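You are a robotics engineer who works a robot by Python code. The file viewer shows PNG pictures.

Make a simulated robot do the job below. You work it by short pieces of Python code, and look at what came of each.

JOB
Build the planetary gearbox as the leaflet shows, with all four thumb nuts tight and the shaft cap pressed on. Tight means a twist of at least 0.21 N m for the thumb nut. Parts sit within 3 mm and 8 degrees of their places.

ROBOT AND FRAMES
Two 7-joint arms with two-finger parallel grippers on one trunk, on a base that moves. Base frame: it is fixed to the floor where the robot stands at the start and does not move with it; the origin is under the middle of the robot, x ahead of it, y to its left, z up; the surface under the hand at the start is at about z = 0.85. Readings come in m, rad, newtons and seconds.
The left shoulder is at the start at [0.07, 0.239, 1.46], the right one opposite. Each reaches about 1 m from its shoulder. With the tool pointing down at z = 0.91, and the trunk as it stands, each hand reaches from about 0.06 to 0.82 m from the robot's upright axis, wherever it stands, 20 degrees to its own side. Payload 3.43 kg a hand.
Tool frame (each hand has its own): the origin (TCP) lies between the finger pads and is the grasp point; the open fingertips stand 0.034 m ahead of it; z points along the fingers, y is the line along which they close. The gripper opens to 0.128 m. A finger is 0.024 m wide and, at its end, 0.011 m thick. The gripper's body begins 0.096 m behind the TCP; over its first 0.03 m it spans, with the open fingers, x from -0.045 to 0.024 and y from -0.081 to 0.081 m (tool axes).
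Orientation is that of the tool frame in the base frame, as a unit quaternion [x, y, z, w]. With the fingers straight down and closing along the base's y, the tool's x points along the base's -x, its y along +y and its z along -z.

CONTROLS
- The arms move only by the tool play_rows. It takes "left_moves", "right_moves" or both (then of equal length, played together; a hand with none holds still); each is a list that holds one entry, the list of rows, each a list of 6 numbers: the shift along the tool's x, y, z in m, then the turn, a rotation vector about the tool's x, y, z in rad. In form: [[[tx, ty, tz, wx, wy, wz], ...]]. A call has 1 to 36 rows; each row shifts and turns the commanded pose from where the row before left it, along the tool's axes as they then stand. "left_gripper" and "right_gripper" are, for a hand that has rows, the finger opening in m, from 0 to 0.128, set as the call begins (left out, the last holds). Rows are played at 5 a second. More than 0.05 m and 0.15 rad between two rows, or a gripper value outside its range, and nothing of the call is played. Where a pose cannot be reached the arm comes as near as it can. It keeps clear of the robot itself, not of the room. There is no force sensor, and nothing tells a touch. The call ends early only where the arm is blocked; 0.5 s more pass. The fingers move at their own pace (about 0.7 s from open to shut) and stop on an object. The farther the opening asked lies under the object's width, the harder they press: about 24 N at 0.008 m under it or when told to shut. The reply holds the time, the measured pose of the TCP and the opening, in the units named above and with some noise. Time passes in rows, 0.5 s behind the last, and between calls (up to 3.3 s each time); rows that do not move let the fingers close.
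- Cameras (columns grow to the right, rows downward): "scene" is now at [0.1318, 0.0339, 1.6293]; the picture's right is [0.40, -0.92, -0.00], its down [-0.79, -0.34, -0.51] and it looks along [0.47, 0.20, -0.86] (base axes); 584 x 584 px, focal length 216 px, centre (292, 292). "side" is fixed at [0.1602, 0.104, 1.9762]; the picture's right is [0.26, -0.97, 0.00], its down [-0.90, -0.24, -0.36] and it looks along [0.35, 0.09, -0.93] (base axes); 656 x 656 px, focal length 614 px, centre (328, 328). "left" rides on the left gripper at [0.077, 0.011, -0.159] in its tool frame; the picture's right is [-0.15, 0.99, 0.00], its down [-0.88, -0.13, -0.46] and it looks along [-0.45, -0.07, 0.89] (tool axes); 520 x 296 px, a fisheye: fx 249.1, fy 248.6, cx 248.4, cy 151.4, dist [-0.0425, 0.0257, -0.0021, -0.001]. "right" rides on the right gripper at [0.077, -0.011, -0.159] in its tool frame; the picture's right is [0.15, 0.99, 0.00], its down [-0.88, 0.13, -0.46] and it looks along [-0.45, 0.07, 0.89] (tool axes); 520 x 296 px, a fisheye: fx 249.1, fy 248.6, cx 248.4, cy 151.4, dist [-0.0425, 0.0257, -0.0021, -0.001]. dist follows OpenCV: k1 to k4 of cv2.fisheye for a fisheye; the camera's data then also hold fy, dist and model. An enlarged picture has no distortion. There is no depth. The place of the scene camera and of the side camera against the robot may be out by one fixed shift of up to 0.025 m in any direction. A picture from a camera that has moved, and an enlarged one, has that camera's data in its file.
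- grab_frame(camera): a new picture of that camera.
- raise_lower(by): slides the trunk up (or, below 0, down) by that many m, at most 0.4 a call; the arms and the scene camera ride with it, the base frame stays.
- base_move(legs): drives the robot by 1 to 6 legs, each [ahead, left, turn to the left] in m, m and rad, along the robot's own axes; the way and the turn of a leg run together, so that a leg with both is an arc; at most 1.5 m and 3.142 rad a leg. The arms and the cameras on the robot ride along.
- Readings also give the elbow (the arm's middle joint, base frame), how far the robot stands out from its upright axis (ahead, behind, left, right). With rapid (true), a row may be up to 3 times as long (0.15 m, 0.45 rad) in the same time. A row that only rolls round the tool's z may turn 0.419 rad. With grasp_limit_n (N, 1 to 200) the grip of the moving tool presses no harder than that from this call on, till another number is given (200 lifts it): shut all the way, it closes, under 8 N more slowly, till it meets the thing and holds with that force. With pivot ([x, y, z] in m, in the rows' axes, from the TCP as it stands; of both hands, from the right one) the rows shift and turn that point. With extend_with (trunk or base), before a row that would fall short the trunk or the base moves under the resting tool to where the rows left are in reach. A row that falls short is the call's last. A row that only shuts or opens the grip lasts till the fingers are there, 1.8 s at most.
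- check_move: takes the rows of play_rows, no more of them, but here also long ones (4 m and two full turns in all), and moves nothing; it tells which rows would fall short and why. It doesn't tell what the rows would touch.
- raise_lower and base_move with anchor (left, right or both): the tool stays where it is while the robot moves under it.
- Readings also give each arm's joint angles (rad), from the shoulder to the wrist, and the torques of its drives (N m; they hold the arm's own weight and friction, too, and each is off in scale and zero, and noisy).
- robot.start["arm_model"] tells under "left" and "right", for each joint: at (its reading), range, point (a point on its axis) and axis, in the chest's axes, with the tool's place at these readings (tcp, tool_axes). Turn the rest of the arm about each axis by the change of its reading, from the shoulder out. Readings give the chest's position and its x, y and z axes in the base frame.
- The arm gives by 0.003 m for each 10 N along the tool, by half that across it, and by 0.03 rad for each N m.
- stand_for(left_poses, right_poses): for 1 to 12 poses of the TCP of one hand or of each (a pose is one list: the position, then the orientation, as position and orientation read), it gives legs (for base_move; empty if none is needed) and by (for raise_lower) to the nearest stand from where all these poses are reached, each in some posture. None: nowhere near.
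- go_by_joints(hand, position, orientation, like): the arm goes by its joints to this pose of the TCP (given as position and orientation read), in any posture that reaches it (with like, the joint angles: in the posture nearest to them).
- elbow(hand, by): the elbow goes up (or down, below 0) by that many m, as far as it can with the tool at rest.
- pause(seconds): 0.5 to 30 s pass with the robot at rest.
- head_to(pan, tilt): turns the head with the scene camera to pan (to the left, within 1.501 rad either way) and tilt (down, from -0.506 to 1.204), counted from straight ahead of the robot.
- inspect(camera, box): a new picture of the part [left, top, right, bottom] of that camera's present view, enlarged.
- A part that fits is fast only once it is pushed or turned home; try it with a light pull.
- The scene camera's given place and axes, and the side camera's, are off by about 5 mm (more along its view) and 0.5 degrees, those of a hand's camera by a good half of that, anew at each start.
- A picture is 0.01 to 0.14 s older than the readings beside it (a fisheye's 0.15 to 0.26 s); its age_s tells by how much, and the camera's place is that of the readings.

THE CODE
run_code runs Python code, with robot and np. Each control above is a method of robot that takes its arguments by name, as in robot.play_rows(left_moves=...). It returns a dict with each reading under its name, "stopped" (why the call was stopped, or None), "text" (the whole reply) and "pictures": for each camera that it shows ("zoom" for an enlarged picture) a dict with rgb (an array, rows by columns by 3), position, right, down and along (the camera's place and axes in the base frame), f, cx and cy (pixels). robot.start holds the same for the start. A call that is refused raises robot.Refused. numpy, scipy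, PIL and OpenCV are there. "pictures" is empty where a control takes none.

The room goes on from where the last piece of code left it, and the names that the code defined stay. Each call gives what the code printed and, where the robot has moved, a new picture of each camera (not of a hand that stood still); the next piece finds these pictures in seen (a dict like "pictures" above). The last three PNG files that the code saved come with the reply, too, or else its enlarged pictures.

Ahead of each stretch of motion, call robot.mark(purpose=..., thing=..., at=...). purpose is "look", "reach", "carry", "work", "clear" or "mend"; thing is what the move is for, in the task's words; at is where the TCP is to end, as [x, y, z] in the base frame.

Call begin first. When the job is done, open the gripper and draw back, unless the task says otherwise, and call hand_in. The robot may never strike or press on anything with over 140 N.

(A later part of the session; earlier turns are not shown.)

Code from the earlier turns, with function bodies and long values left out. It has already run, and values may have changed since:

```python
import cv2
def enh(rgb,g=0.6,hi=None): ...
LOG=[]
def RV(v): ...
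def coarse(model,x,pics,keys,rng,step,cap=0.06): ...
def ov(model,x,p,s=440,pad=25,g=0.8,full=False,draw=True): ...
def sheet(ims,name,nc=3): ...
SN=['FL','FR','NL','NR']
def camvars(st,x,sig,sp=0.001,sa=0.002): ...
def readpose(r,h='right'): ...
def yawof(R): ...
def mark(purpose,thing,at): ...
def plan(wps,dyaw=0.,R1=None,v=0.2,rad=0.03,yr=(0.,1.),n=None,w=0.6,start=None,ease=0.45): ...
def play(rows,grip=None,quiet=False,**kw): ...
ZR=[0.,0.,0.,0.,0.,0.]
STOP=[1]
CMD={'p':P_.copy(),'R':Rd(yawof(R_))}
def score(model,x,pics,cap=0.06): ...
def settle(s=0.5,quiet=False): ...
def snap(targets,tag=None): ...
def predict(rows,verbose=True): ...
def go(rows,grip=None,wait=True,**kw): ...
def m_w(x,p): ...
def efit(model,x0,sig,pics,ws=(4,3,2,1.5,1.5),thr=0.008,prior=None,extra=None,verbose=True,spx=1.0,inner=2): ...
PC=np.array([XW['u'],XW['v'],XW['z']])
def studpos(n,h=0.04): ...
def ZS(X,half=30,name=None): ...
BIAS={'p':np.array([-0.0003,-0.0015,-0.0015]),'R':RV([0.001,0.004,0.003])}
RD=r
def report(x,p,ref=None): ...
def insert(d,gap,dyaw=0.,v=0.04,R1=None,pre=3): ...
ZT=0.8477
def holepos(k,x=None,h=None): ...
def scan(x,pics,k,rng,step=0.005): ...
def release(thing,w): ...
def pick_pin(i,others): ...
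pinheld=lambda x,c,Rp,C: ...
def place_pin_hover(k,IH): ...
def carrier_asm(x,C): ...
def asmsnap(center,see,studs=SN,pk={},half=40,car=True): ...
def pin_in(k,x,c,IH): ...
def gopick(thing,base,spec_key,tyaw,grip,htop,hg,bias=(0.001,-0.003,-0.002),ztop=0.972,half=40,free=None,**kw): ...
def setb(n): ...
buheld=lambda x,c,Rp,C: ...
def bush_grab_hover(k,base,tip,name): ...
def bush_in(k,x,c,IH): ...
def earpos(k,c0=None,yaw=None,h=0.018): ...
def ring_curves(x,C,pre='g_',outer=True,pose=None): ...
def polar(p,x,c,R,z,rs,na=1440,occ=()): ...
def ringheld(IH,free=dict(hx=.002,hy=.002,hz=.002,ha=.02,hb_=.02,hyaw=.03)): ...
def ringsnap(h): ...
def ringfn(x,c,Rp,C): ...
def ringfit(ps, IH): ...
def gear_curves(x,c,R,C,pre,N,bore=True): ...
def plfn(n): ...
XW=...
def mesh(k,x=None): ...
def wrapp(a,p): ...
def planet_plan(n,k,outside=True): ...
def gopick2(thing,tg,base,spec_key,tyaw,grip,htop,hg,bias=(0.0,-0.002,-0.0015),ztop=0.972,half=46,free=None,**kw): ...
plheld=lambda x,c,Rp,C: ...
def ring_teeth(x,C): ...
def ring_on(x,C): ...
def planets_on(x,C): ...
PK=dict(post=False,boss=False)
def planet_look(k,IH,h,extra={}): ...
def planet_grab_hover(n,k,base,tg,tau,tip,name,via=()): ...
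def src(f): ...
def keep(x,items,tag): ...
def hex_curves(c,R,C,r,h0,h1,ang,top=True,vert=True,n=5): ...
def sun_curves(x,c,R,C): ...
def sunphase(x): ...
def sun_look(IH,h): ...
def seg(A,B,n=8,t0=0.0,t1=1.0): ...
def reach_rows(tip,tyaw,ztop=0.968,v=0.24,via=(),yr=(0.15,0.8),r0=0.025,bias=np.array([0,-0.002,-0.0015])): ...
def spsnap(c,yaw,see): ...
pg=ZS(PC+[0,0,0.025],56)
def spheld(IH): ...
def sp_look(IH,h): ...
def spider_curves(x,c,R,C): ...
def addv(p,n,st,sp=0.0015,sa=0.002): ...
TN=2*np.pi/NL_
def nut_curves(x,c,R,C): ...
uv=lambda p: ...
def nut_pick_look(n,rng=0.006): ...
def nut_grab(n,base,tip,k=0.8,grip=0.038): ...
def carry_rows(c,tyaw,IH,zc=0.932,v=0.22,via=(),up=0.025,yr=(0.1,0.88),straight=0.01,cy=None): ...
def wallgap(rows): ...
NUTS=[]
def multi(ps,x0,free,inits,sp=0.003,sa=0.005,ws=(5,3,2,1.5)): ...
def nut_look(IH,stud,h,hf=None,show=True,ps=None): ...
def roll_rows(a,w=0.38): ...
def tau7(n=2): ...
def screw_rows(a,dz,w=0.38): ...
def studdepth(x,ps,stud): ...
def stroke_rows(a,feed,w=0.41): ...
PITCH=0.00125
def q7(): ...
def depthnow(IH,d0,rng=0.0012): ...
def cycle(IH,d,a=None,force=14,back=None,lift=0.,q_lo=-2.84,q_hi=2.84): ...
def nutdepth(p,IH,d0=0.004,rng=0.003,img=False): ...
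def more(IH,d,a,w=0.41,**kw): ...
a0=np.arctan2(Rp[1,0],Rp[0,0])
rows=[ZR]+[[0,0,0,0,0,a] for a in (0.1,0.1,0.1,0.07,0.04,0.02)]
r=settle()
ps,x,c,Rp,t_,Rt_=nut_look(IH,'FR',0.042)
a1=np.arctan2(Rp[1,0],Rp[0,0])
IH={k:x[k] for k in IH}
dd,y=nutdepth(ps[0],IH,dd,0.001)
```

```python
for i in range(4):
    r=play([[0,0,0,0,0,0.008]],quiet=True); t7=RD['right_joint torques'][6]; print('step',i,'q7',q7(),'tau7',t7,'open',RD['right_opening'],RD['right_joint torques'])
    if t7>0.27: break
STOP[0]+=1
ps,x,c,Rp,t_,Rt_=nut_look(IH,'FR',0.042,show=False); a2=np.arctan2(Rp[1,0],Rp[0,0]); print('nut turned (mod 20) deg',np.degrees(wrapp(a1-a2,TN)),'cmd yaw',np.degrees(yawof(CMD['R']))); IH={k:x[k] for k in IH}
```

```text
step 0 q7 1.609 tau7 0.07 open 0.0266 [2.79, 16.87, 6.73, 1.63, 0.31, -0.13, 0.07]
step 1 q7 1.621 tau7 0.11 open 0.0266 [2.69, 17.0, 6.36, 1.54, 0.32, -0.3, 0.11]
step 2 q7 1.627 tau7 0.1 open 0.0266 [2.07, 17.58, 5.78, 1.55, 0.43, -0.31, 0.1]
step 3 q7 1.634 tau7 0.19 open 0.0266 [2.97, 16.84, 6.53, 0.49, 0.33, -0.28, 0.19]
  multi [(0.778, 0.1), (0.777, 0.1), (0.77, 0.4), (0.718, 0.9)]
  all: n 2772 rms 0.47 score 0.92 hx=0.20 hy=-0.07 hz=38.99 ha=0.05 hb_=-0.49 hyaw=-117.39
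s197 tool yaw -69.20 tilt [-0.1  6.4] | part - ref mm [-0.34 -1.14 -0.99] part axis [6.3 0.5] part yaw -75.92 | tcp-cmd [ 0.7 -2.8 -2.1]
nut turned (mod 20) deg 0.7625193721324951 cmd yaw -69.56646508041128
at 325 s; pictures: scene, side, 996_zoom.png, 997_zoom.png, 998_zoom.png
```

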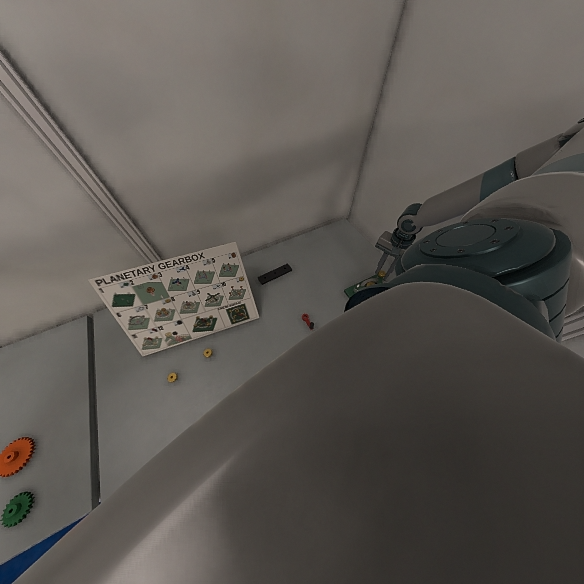

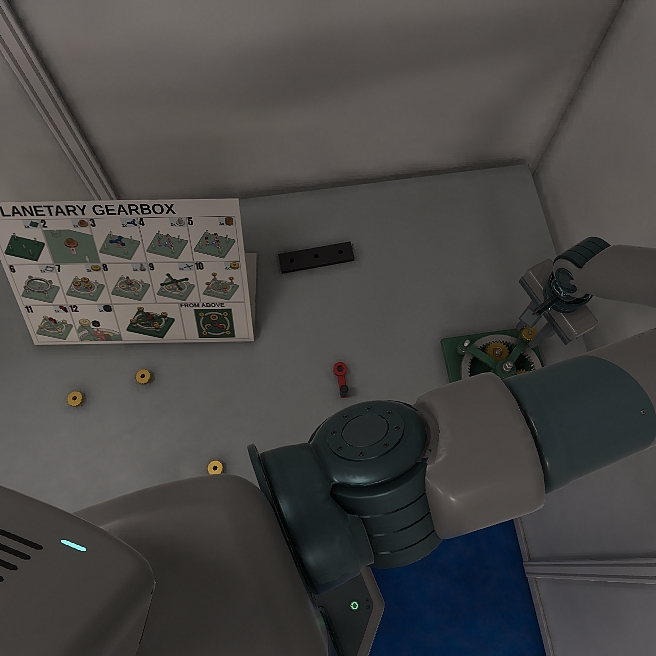

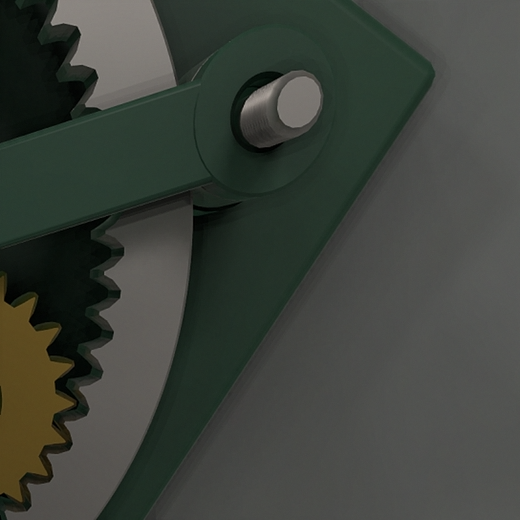

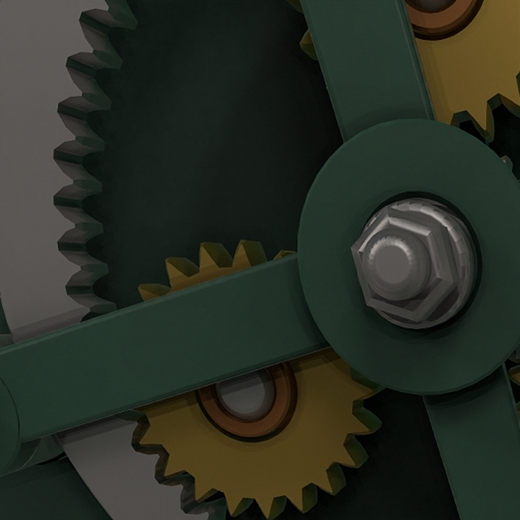

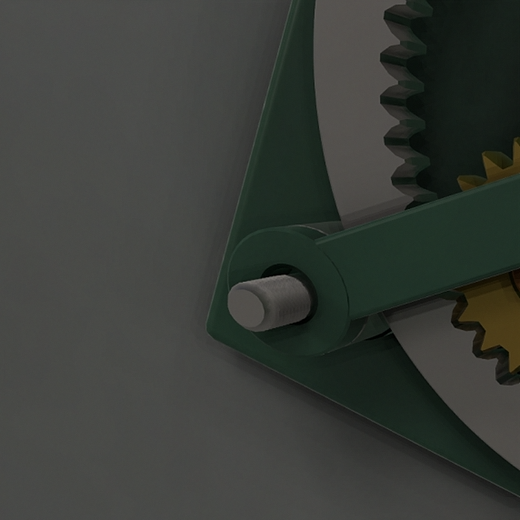

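```python
for i in range(4):
    r=play([[0,0,0,0,0,0.03]],quiet=True); t7=RD['right_joint torques'][6]; STOP[0]+=1
    Rt=BIAS['R']@CMD['R']; p=snap([(CMD['p']+BIAS['p']+Rt@[0,0,0.027],36)],'d')[0]; d_,y=nutdepth(p,IH,dd,0.0006)
    print('step',i,'q7',q7(),'tau7',t7,'open',RD['right_opening'],'rel deg %.2f'%np.degrees(y['hyaw']),RD['right_joint torques']); IH={k:y[k] for k in IH}
    if t7>0.28: break
ps,x,c,Rp,t_,Rt_=nut_look(IH,'FR',0.042,show=True); a3=np.arctan2(Rp[1,0],Rp[0,0]); print('nut turned (mod 20) deg',np.degrees(wrapp(a2-a3,TN)),'cmd yaw',np.degrees(yawof(CMD['R']))); IH={k:x[k] for k in IH}
```

```text
s199_0d depth -0.24 dv -0.00 score 1.00 hyaw -0.095 hx 0.26 hz 38.44 rms 0.30
step 0 q7 1.658 tau7 0.21 open 0.0267 rel deg -5.42 [3.01, 16.57, 7.29, 0.12, 0.29, -0.08, 0.21]
  s201_0d depth -0.24 dv -0.01 score 1.00 hyaw -0.061 hx 0.32 hz 38.61 rms 0.32
step 1 q7 1.698 tau7 0.19 open 0.0267 rel deg -3.48 [3.82, 16.84, 7.34, 0.01, 0.24, 0.01, 0.19]
  s203_0d depth -0.22 dv -0.00 score 1.00 hyaw -0.043 hx 0.38 hz 38.55 rms 0.31
step 2 q7 1.726 tau7 0.21 open 0.0268 rel deg -2.46 [4.0, 15.56, 8.17, 1.22, 0.23, 0.31, 0.21]
  s205_0d depth -0.23 dv 0.00 score 1.00 hyaw -0.023 hx 0.30 hz 38.36 rms 0.31
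step 3 q7 1.74 tau7 0.16 open 0.0269 rel deg -1.33 [4.36, 15.97, 8.03, 0.7, 0.41, 0.78, 0.16]
  multi [(0.664, 0.2), (0.65, 0.2), (0.646, 1.0), (0.632, -0.1)]
  all: n 2503 rms 0.50 score 0.81 hx=0.20 hy=-0.00 hz=38.63 ha=-3.79 hb_=-1.99 hyaw=-22.58
s205 tool yaw -75.79 tilt [1.1 6.2] | part - ref mm [-0.7  -1.56 -0.56] part axis [ 2.  -0.1] part yaw -77.09 | tcp-cmd [ 0.3 -3.3 -2. ]
nut turned (mod 20) deg 1.1662017099793769 cmd yaw -76.44195862198117
at 328 s; pictures: scene, right, side, a.png
```

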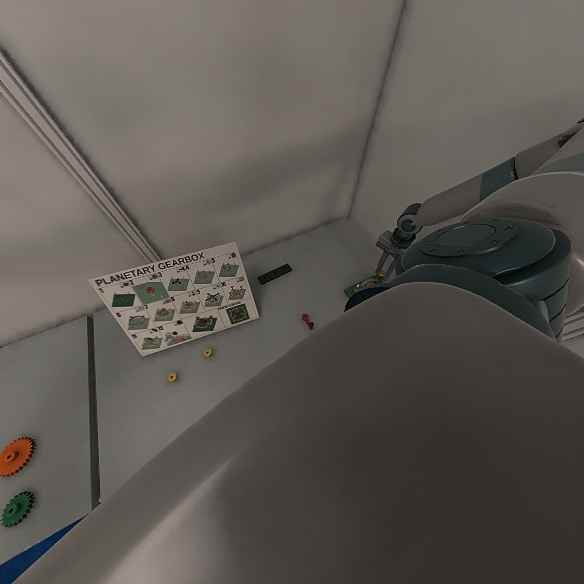

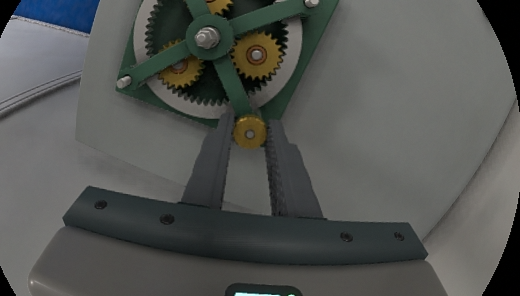

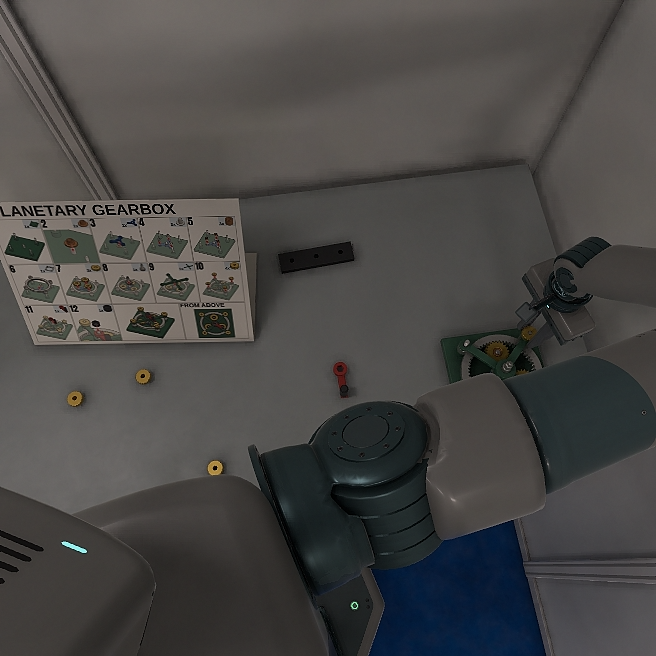

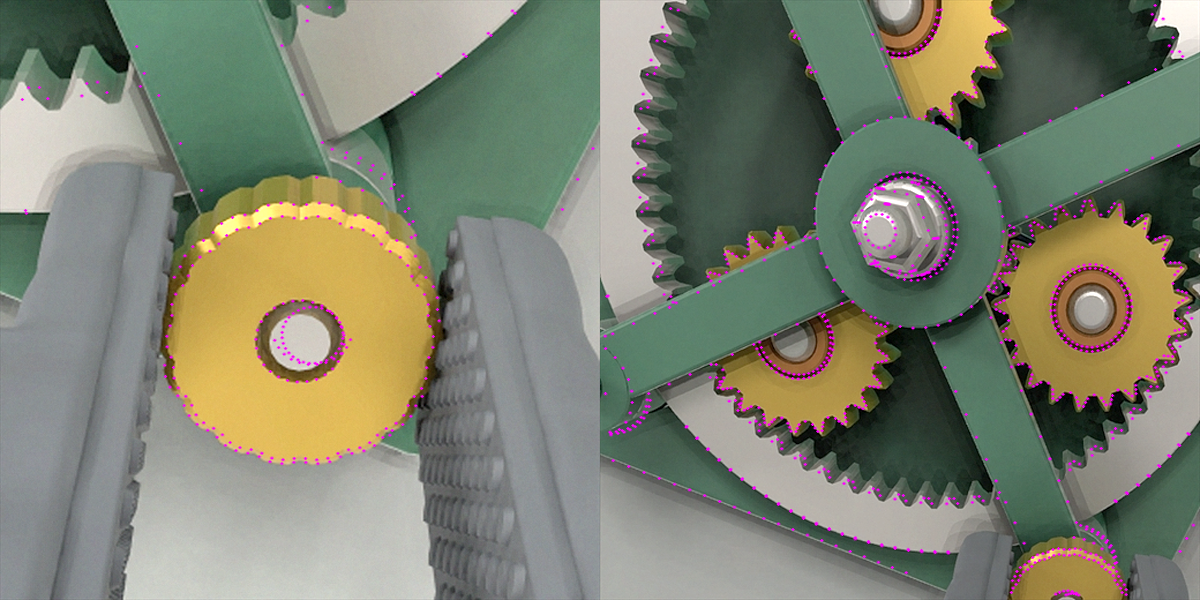

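```python
pg2=ZS(PC+[0,0,0.025],56)
A=enh(pg['rgb'],0.8); B=enh(pg2['rgb'],0.8)
sheet([cv2.resize(A,(700,700)),cv2.resize(B,(700,700))],'a.png')
ps2=snap([(studpos('FR',0.05),36),(PC+[0,0,0.02],66),(studpos('FR',0.02),70)]+[(studpos(n,0.035),40) for n in SN if n!='FR'],'r')
for p in ps2: p['see']=['P','G','L','S','K','H']; p['pk']=PK
free=dict(hx=.001,hy=.0005,hz=.0005,ha=.01,hb_=.015,hyaw=.03,s_yaw=.02,c_yaw=.005,la0=.02,la1=.02,la2=.02)
x2=multi(ps2,dict(XW,**IH),free,[(0,0,0,0,0,a) for a in (-0.02,0,0.01,0.02,0.03)],sa=0.01)
print(score(m_w,x2,ps2),x2['_rms']); _=report(x2,ps2[0],studpos('FR',0.0414)); sheet([ov(m_w,x2,p,600,full=True) for p in ps2[:2]],'b.png')
```

```text
multi [(0.753, -0.2), (0.749, -0.1), (0.71, 0.1), (0.641, -0.1), (0.511, 0.4)]
0.917812113228272 0.5491017118327572
s205 tool yaw -74.95 tilt [-0.4  6.6] | part - ref mm [ 0.23 -0.62 -0.89] part axis [1.6 2. ] part yaw -76.25 | tcp-cmd [ 1.2 -2.3 -2.3]
at 328 s; pictures: a.png, b.png
```

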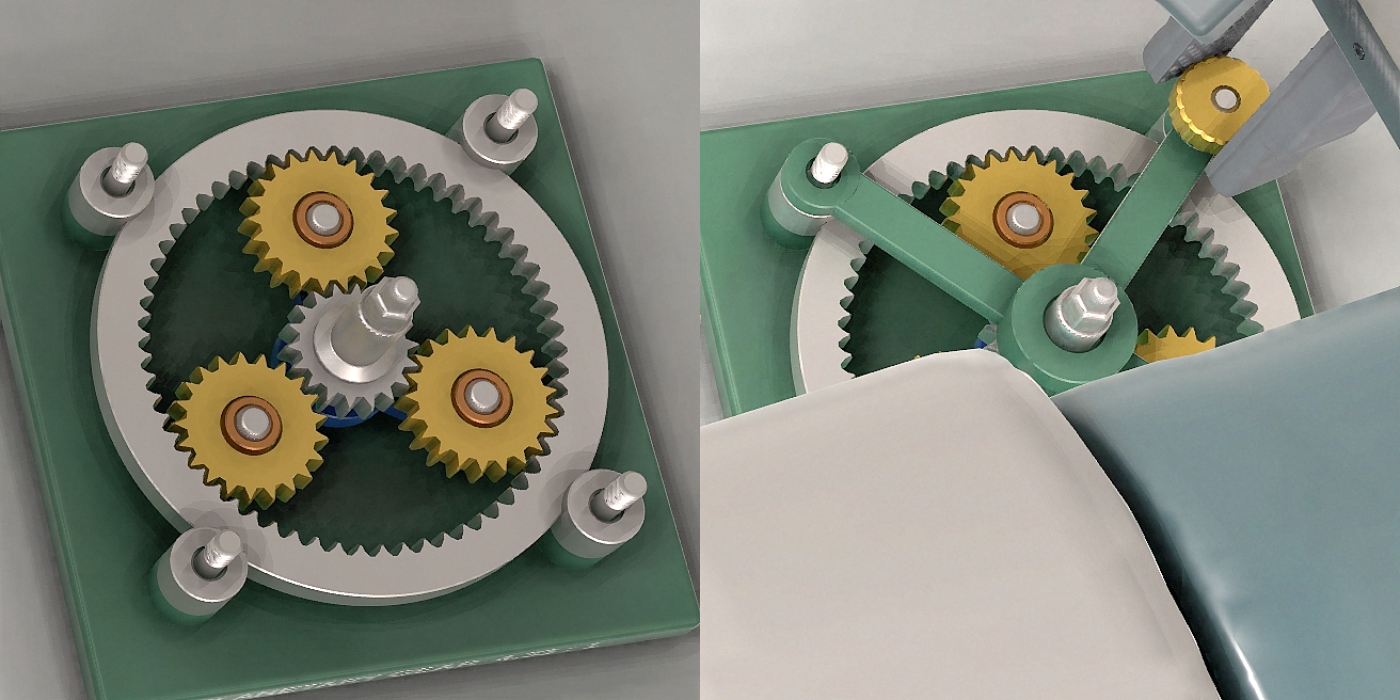

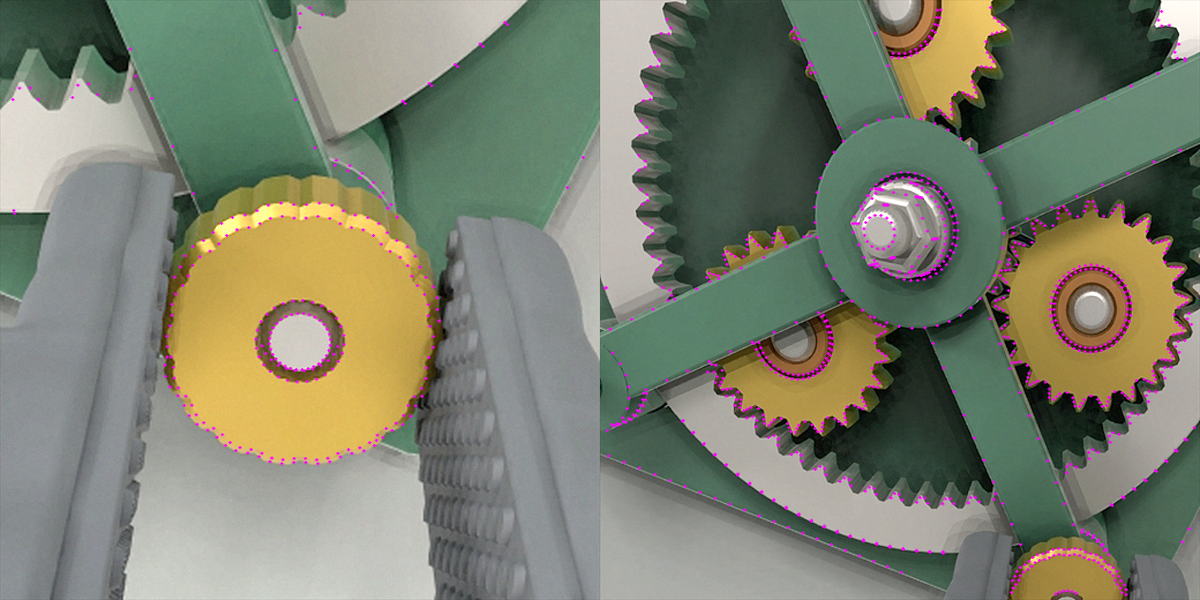

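```python
for l in LOG[-9:]:
    p_,R_=readpose(l) if readpose.__code__.co_argcount==1 else readpose(l,'right')
    print(l['time_s'],'yaw read %.2f'%np.degrees(yawof(R_)),l['right_joint angles'],l['right_joint torques'][4:])
r=settle()
ps2=snap([(studpos('FR',0.05),36),(PC+[0,0,0.02],66),(studpos('FR',0.02),70)]+[(studpos(n,0.035),40) for n in SN if n!='FR'],'r')
for p in ps2: p['see']=['P','G','L','S','K','H']; p['pk']=PK
x2=multi(ps2,dict(XW,**IH),free,[(0,0,0,0,0,a) for a in (0,0.01,0.02,0.03)],sa=0.01)
print(score(m_w,x2,ps2),x2['_rms'],np.degrees(x2['hyaw'])); _=report(x2,ps2[0],studpos('FR',0.0414))
```

```text
323.2 yaw read -67.82 [0.895, 1.716, -1.817, 1.812, 1.403, -0.661, 1.606] [0.23, -0.05, 0.03]
323.6 yaw read -67.82 [0.895, 1.716, -1.817, 1.812, 1.403, -0.661, 1.609] [0.31, -0.13, 0.07]
324.2 yaw read -68.54 [0.895, 1.717, -1.817, 1.813, 1.401, -0.661, 1.621] [0.32, -0.3, 0.11]
324.8 yaw read -68.80 [0.895, 1.717, -1.817, 1.813, 1.401, -0.661, 1.627] [0.43, -0.31, 0.1]
325.2 yaw read -69.31 [0.895, 1.717, -1.817, 1.812, 1.403, -0.661, 1.634] [0.33, -0.28, 0.19]
325.7 yaw read -70.95 [0.894, 1.716, -1.815, 1.81, 1.407, -0.663, 1.658] [0.29, -0.08, 0.21]
326.6 yaw read -72.80 [0.894, 1.716, -1.815, 1.813, 1.4, -0.66, 1.698] [0.24, 0.01, 0.19]
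327.1 yaw read -74.23 [0.894, 1.716, -1.815, 1.813, 1.4, -0.663, 1.726] [0.23, 0.31, 0.21]
327.7 yaw read -75.72 [0.894, 1.716, -1.815, 1.81, 1.412, -0.66, 1.74] [0.41, 0.78, 0.16]
t 328.2 cmd [ 0.5165 -0.3784  0.9467] read-cmd mm [-1.  -1.5 -0.9] yaw -76.4 rot mrad [ 3.  3. 10.] open 0.0268
   elbow [ 0.321 -0.434  1.455] chest z 1.4398 q [0.892, 1.716, -1.815, 1.81, 1.414, -0.66, 1.742] tau [4.6, 15.61, 8.4, 0.7, 0.46, 0.37, 0.1]
  multi [(0.747, 0.0), (0.746, 0.1), (0.719, 0.1), (0.676, 0.4)]
0.9108902872211617 0.5451098202037958 -0.5603211775472603
s206 tool yaw -75.82 tilt [1.2 2.1] | part - ref mm [ 0.25 -0.59 -0.69] part axis [-2.5  3.1] part yaw -76.38 | tcp-cmd [ 1.  -2.1 -2.1]
at 328 s; pictures: scene, side, 1033_zoom.png, 1034_zoom.png, 1035_zoom.png
```

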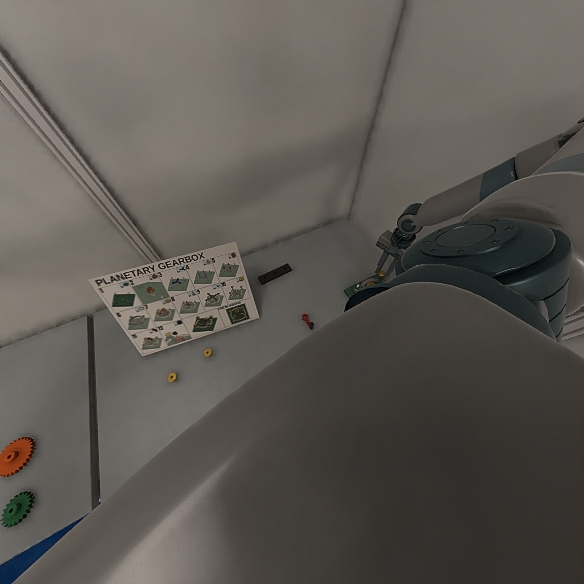

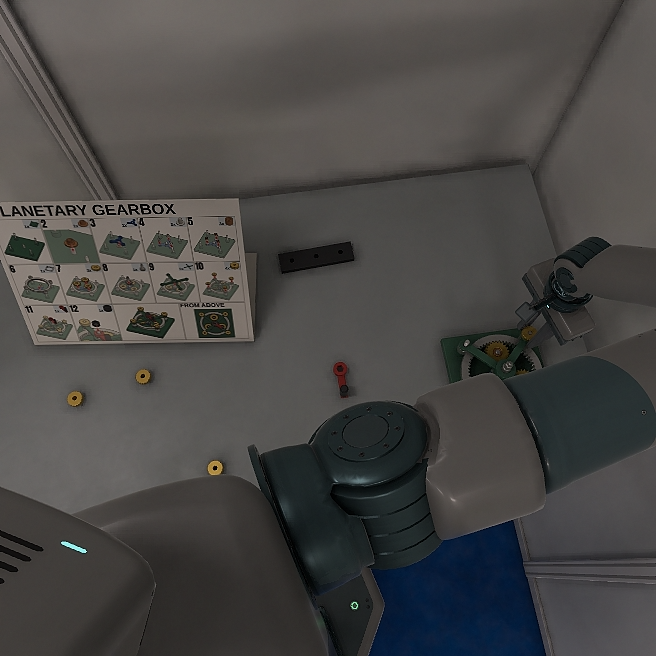

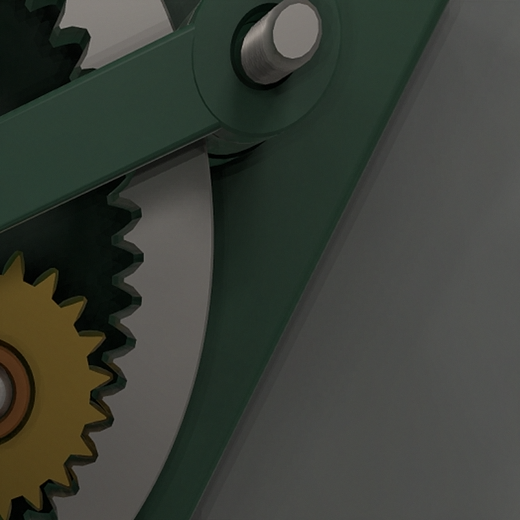

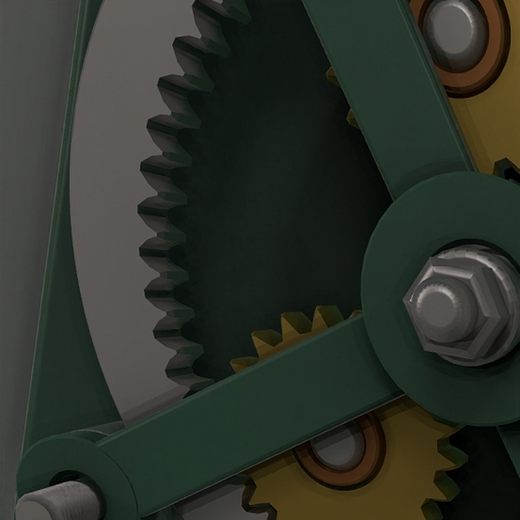

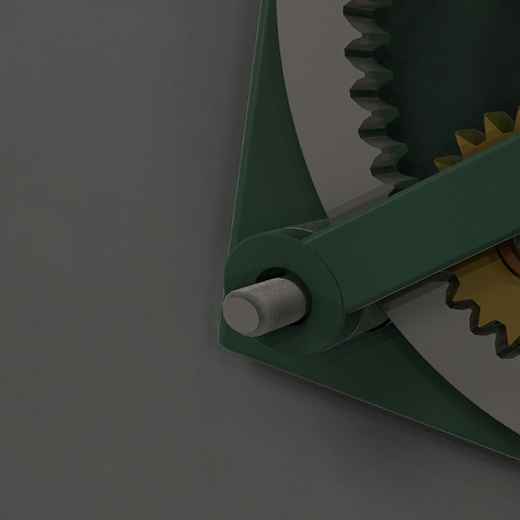

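```python
def seat_nut(n,stud,yaw):
    S=studpos(stud,0.0414); XW.update({n+'_u':S[0],n+'_v':S[1],n+'_z':PC[2]+XW['hs']+0.00025-XW['n_h'],n+'_yaw':yaw}); NUTS.append(n)
seat_nut('n1','FR',np.radians(-76.35))
def reach2(tip,dyaw,grip,ztop,via,r0=0.02,yr=(0.08,0.88),v=0.24,test=False):
    e=np.asarray(tip,float)+[0,0,0.034]-BIAS['p']; c0=CMD['p']; zt=max(ztop,e[2]+0.01,c0[2]+0.01)
    wp=[[c0[0],c0[1],zt]]+[[a[0],a[1],zt] for a in via]+[[e[0],e[1],zt],e]
    rows=plan(wp,dyaw=dyaw,v=v,rad=[min(r0,(zt-c0[2])*0.6)]+[0.08]*len(via)+[min(0.07,(zt-e[2])*0.9)],yr=yr,w=0.72)
    if test: predict(rows); print(robot.check_move(right_moves=[rows[:36]])['text'][:300],wallgap(rows)); return rows
    return go(rows,grip)
N2=np.array([XW['n2_u'],XW['n2_v'],ZT])
BIAS['p']=np.array([0.001,-0.0022,-0.0015]); BIAS['R']=RV([0.001,0.002,0.0])
rows=reach2(N2+[0,0,0.027],np.radians(140),None,0.976,[(0.53,-0.22),(0.485,0.06)],r0=0.012,test=True)
r=release('thumb nut 1',0.040)
mark('reach','thumb nut 2',N2+[0,0,0.039])
r=go(rows)
base,ps,x,tip=nut_pick_look('n2')
```

```text
rows 25 elbow min v -0.439 min z 1.176 end [ 0.57  -0.055  1.176] q [ 0.9   0.37 -1.96  2.27  0.7  -1.55  1.18]
every row is in reach 0.12141674191257718
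rows 25 elbow min v -0.439 min z 1.176 end [ 0.57  -0.052  1.176] q [ 0.91  0.36 -1.96  2.27  0.7  -1.56  1.2 ]
t 335.6 cmd [0.3656 0.215  0.9102] read-cmd mm [ 2.  -0.9 -2.1] yaw 63.6 rot mrad [-4. -1. -6.] open 0.0399
   elbow [ 0.577 -0.05   1.179] chest z 1.4402 q [0.925, 0.361, -1.981, 2.271, 0.703, -1.543, 1.213] tau [15.7, 1.31, 6.49, 6.57, 0.02, -0.09, -0.11]
fit n 172 rms 0.28 score 1.00 cam [0.4, -0.5, -0.7, -0.3, -0.6, -0.1] n2_yaw=-9.53
tip - part [ 0.48   -0.4921 26.2943] tilt [0.6948 1.4327]
at 336 s; pictures: scene, right, side, a.png
```

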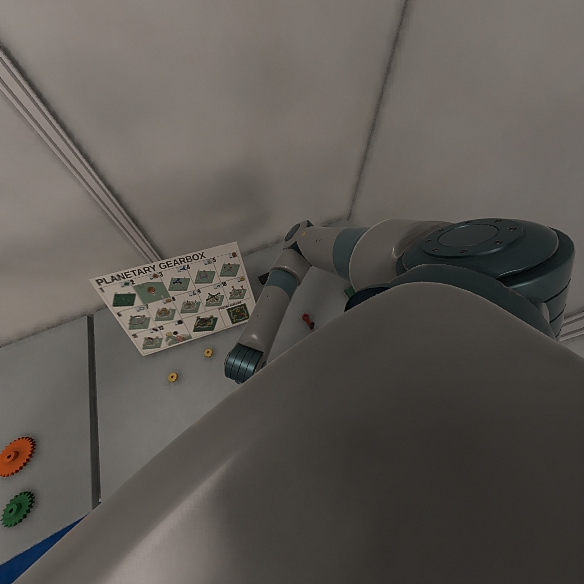

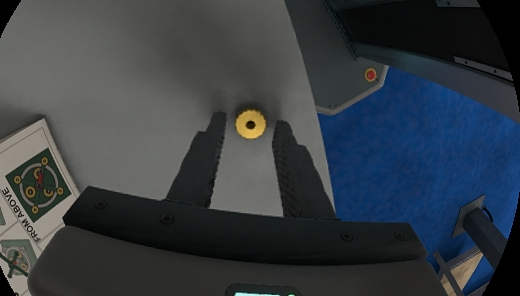

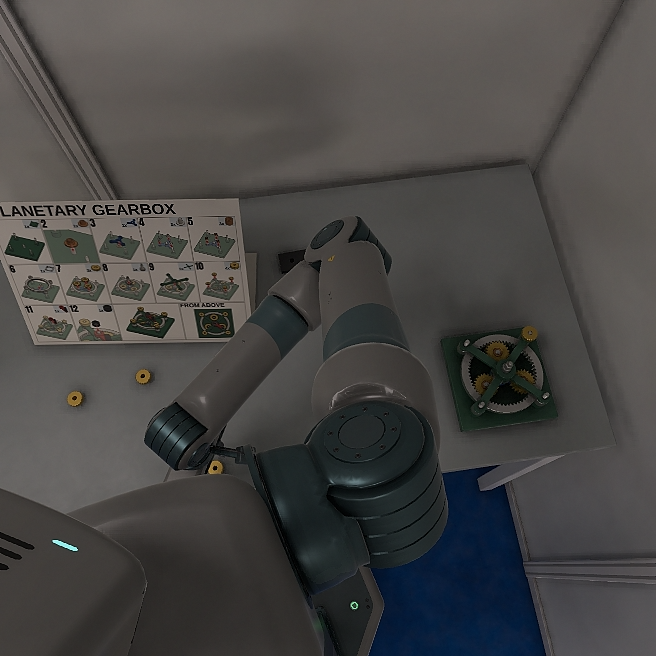

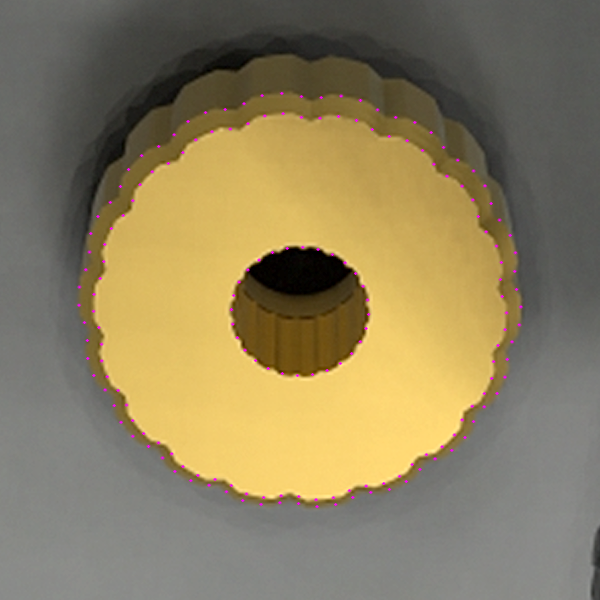

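```python
def side_nut(n):
    p=ZS([XW[n+'_u'],XW[n+'_v'],XW[n+'_z']+0.012],12); p['see']=[n]; p['open']=0.04; p['stop']='ws'
    y=dict(XW); sig={}; camvars('ws',y,sig,0.0015,0.0002); y0=dict(y)
    y=coarse(m_w,y,[p],['ws_x','ws_y'],[.003,.003],[.0001,.0001]); y=scan(y,[p],n+'_yaw',TN/2,0.005); y0[n+'_yaw']=y[n+'_yaw']; sig[n+'_yaw']=0.03
    y=efit(m_w,y,sig,[p],ws=(3,2,1.5),prior=y0,verbose=False); print(n,'side view: angle minus recorded %.2f deg'%np.degrees(y[n+'_yaw']-XW[n+'_yaw']),'score %.2f'%score(m_w,y,[p]),[round(y['ws_'+a]*1e3,1) for a in 'xyz']); return ov(m_w,y,p,500,pad=30)
sheet([side_nut('n1')],'c.png')
IH=nut_grab('n2',base,tip,k=0.8,grip=None)
def nut_carry_rows(stud,IH,via,target=-2.68,dy0=2.8):
    dy=dy0
    for it in range(3):
        ty=yawof(CMD['R'])+dy; rows=carry_rows(studpos(stud,0.057+0.0055),ty,IH,zc=0.928,via=via,yr=(0.06,0.93),up=0.02)
        q,E=predict(rows,False); dy+=q[6]-target if q[6]>-2.9 else -0.3
    ty=yawof(CMD['R'])+dy; rows=carry_rows(studpos(stud,0.057+0.0055),ty,IH,zc=0.928,via=via,yr=(0.06,0.93),up=0.02)
    predict(rows); print('dyaw',np.degrees(dy),robot.check_move(right_moves=[rows[:36]])['text'][:300],'wall',wallgap(rows)); return rows
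BIAS['p']=np.array([0.001,-0.002,-0.0015]); BIAS['R']=RV([0.001,0.0,0.0])
rows=nut_carry_rows('NL',IH,[(0.475,0.04),(0.46,-0.1)])
```

```text
n1 side view: angle minus recorded -0.18 deg score 0.90 [-0.2, 0.2, 1.2]
rows 3 elbow min v -0.050 min z 1.175 end [ 0.568 -0.05   1.175] q [ 0.9   0.36 -2.    2.22  0.67 -1.5   1.19]
t 337.2 cmd [0.3653 0.2154 0.8887] read-cmd mm [ 1.1 -2.3 -1.2] yaw 63.6 rot mrad [-4. -1. -6.] open 0.0399
   elbow [ 0.57  -0.054  1.174] chest z 1.4402 q [0.897, 0.365, -1.995, 2.22, 0.67, -1.506, 1.189] tau [15.29, 0.87, 6.38, 6.96, -0.01, -0.14, -0.07]
fit n 172 rms 0.27 score 1.00 cam [0.1, -0.4, -0.2, -0.6, -0.9, -0.1] n2_yaw=-9.41
tip - part [ 0.2995 -0.6239  4.5808] tilt [0.4315 1.1226]
t 338.6 cmd [0.3653 0.2154 0.8887] read-cmd mm [ 2.5 -1.1 -0.1] yaw 63.6 rot mrad [ 1.  3. -8.] open 0.0275
   elbow [ 0.57  -0.054  1.174] chest z 1.4402 q [0.897, 0.367, -1.995, 2.218, 0.667, -1.504, 1.187] tau [15.19, 1.08, 6.56, 6.42, -0.16, -0.01, -0.08]
n 161 rms 0.30 hx=-0.50(0.14) hy=-0.01(0.05) hz=38.45(0.21) ha=-0.99(3.55) hb_=0.25(3.91) hyaw=-1122.40(2.83)
score 1.00
rows 23 elbow min v -0.441 min z 1.177 end [ 0.21  -0.44   1.425] q [ 1.51  1.93 -2.42  2.29  0.89 -0.92 -2.68]
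dyaw 139.052410106931 every row is in reach wall 0.2157957765029862
at 339 s; pictures: scene, right, side, c.png, a.png, b.png
```

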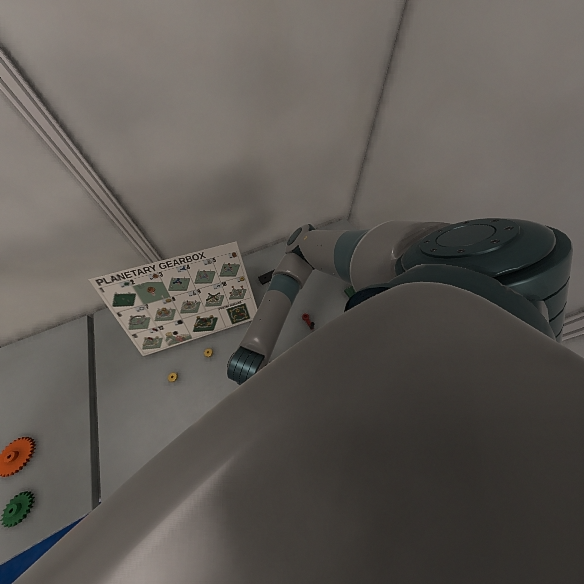

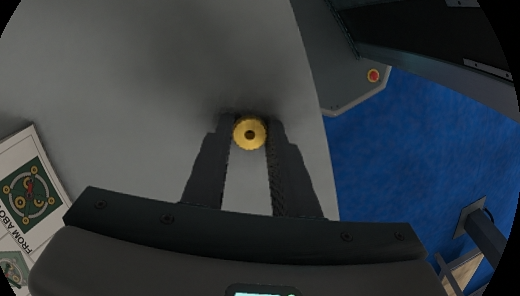

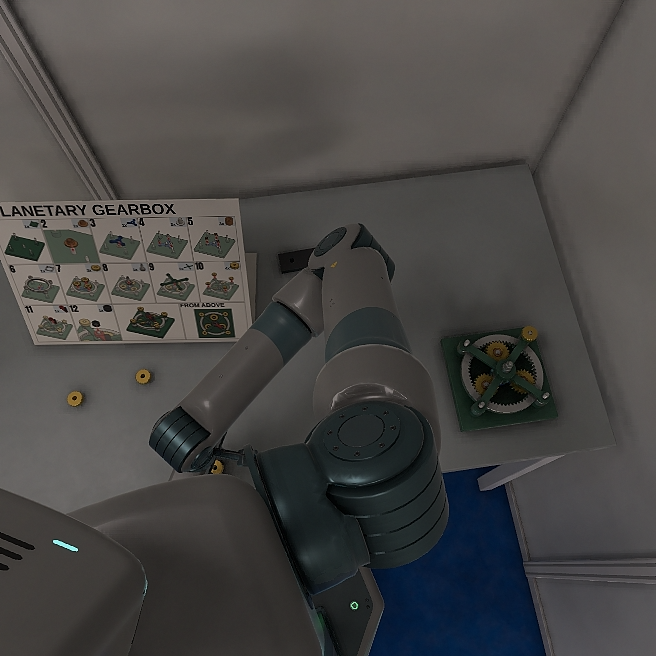

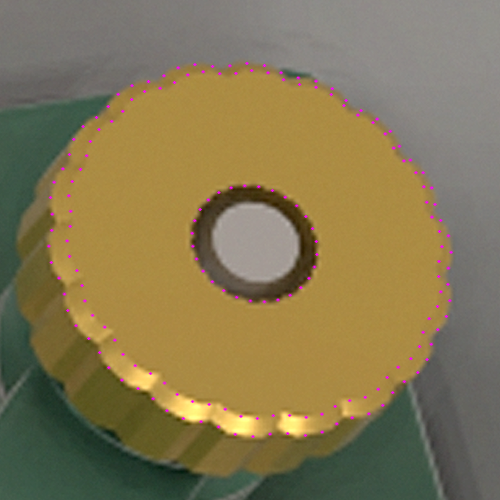

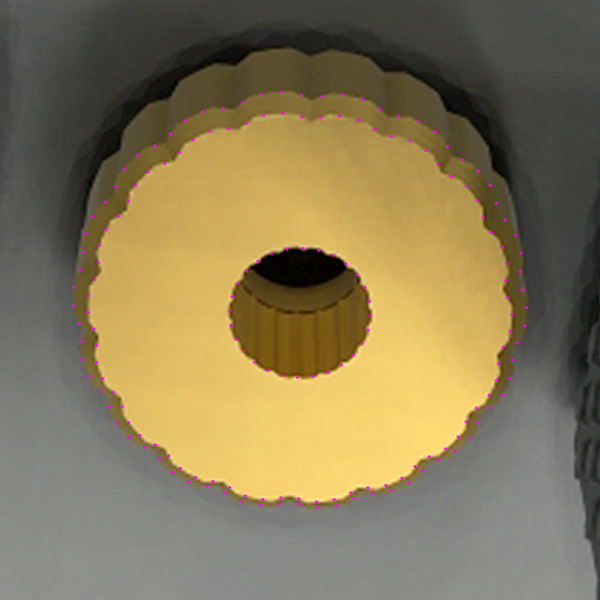

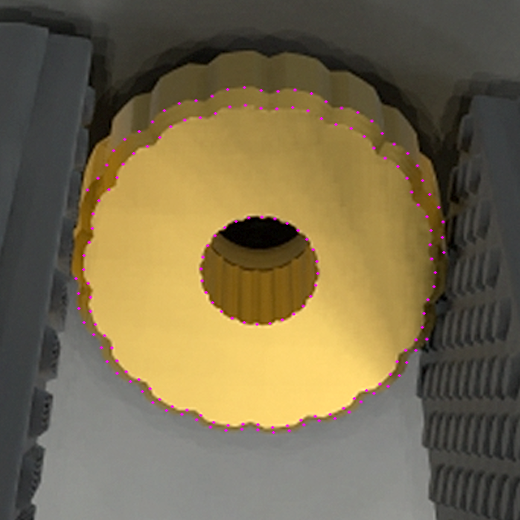

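```python
mark('carry','thumb nut 2',studpos('NL',0.0464)+[0,0,IH['hz']])
r=go(rows,grasp_limit_n=14)
ps,x,c,Rp,t_,Rt_=nut_look(IH,'NL',0.063)
```

```text
rows 23 elbow min v -0.441 min z 1.177 end [ 0.21  -0.44   1.425] q [ 1.51  1.93 -2.42  2.29  0.89 -0.92 -2.68]
t 345.1 cmd [ 0.4003 -0.2623  0.9677] read-cmd mm [ 1.2 -0.4 -2. ] yaw -157.4 rot mrad [ 0. -0. -8.] open 0.0272
   elbow [ 0.266 -0.441  1.459] chest z 1.4382 q [1.107, 1.822, -2.155, 2.299, 0.803, -0.777, -2.494] tau [-0.14, 10.4, 5.76, 3.61, 0.03, -0.13, -0.08]
  multi [(0.787, -1.3), (0.787, -1.3), (0.787, -1.3), (0.787, -1.1)]
  all: n 3120 rms 0.46 score 0.92 hx=-0.56 hy=-0.00 hz=38.51 ha=-1.56 hb_=-0.19 hyaw=-1121.40
s214 tool yaw -157.64 tilt [-1.  -0.1] | part - ref mm [ 0.64 -0.64 19.82] part axis [-0.6  2.5] part yaw 138.11 | tcp-cmd [ 1.7 -2.5 -2.7]
at 345 s; pictures: scene, right, side, a.png
```

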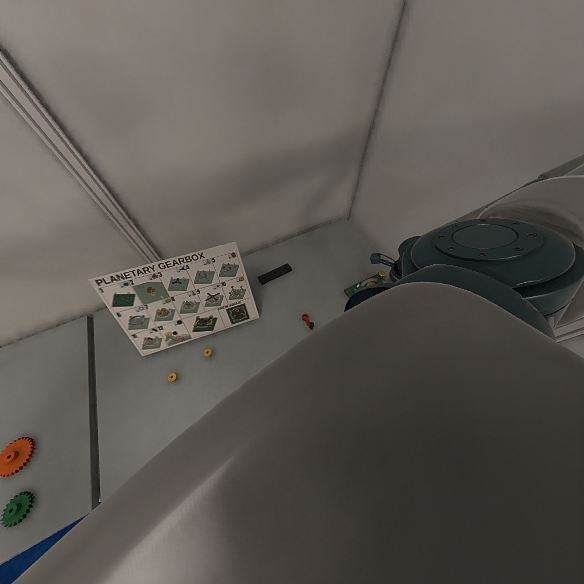

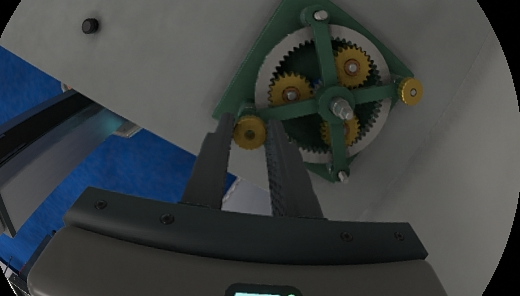

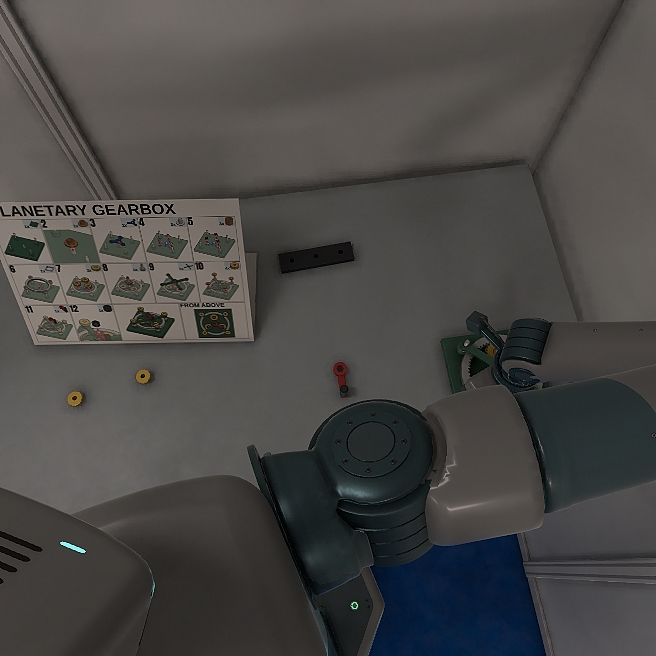

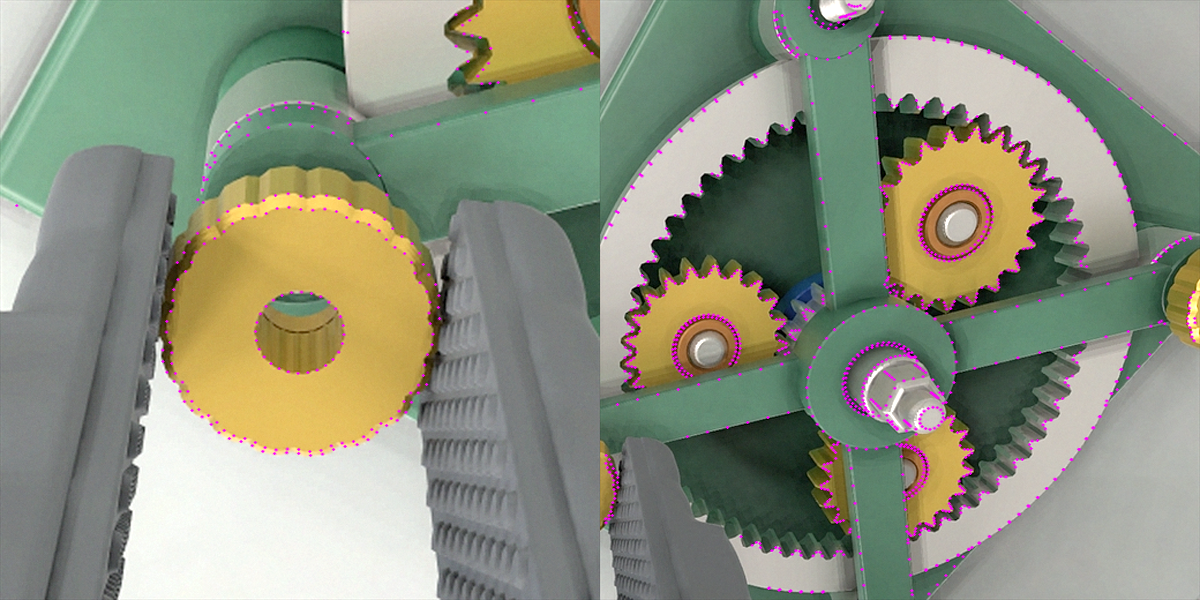

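```python
def nut_insert(stud,x,c,k=0.8,extra=0.0,dyaw=0.):
    d=studpos(stud,0.0414+0.0035-extra)-c; d[:2]*=k; print('move',d*1e3)
    r=go(insert(d,0.0035,dyaw=dyaw,v=0.014))
IH={k:x[k] for k in IH}
nut_insert('NL',x,c,extra=0.0004,dyaw=0.2)
ps,x,c,Rp,t_,Rt_=nut_look(IH,'NL',0.046); IH={k:x[k] for k in IH}; dd,y=nutdepth(ps[0],IH,0.0048,0.002)
```

```text
move [ -0.5125   0.5135 -16.7151]
rows 8 elbow min v -0.443 min z 1.450 end [ 0.282 -0.442  1.45 ] q [ 1.07  1.77 -2.17  2.27  0.74 -0.74 -2.63]
t 347.7 cmd [ 0.3998 -0.2618  0.951 ] read-cmd mm [ 1.1 -2.   1.4] yaw -145.9 rot mrad [-2. -0. -4.] open 0.0270
   elbow [ 0.287 -0.441  1.459] chest z 1.4405 q [1.004, 1.768, -2.119, 2.269, 0.731, -0.726, -2.608] tau [0.08, 11.15, 4.22, 5.1, 0.28, 0.49, -0.02]
  multi [(0.787, 0.8), (0.787, 0.7), (0.786, 0.7), (0.785, 0.6)]
  all: n 2802 rms 0.45 score 0.92 hx=-0.47 hy=0.04 hz=38.90 ha=-2.80 hb_=0.48 hyaw=-1123.91
s216 tool yaw -145.96 tilt [-0.4  1.9] | part - ref mm [ 0.03 -1.49  4.92] part axis [-0.1  2.4] part yaw 149.64 | tcp-cmd [ 1.5 -3.8 -0.5]
  s216_0 depth 4.67 dv 0.01 score 0.85 hyaw -1.124 hx -0.49 hz 38.89 rms 0.28
at 348 s; pictures: scene, right, side, a.png
```

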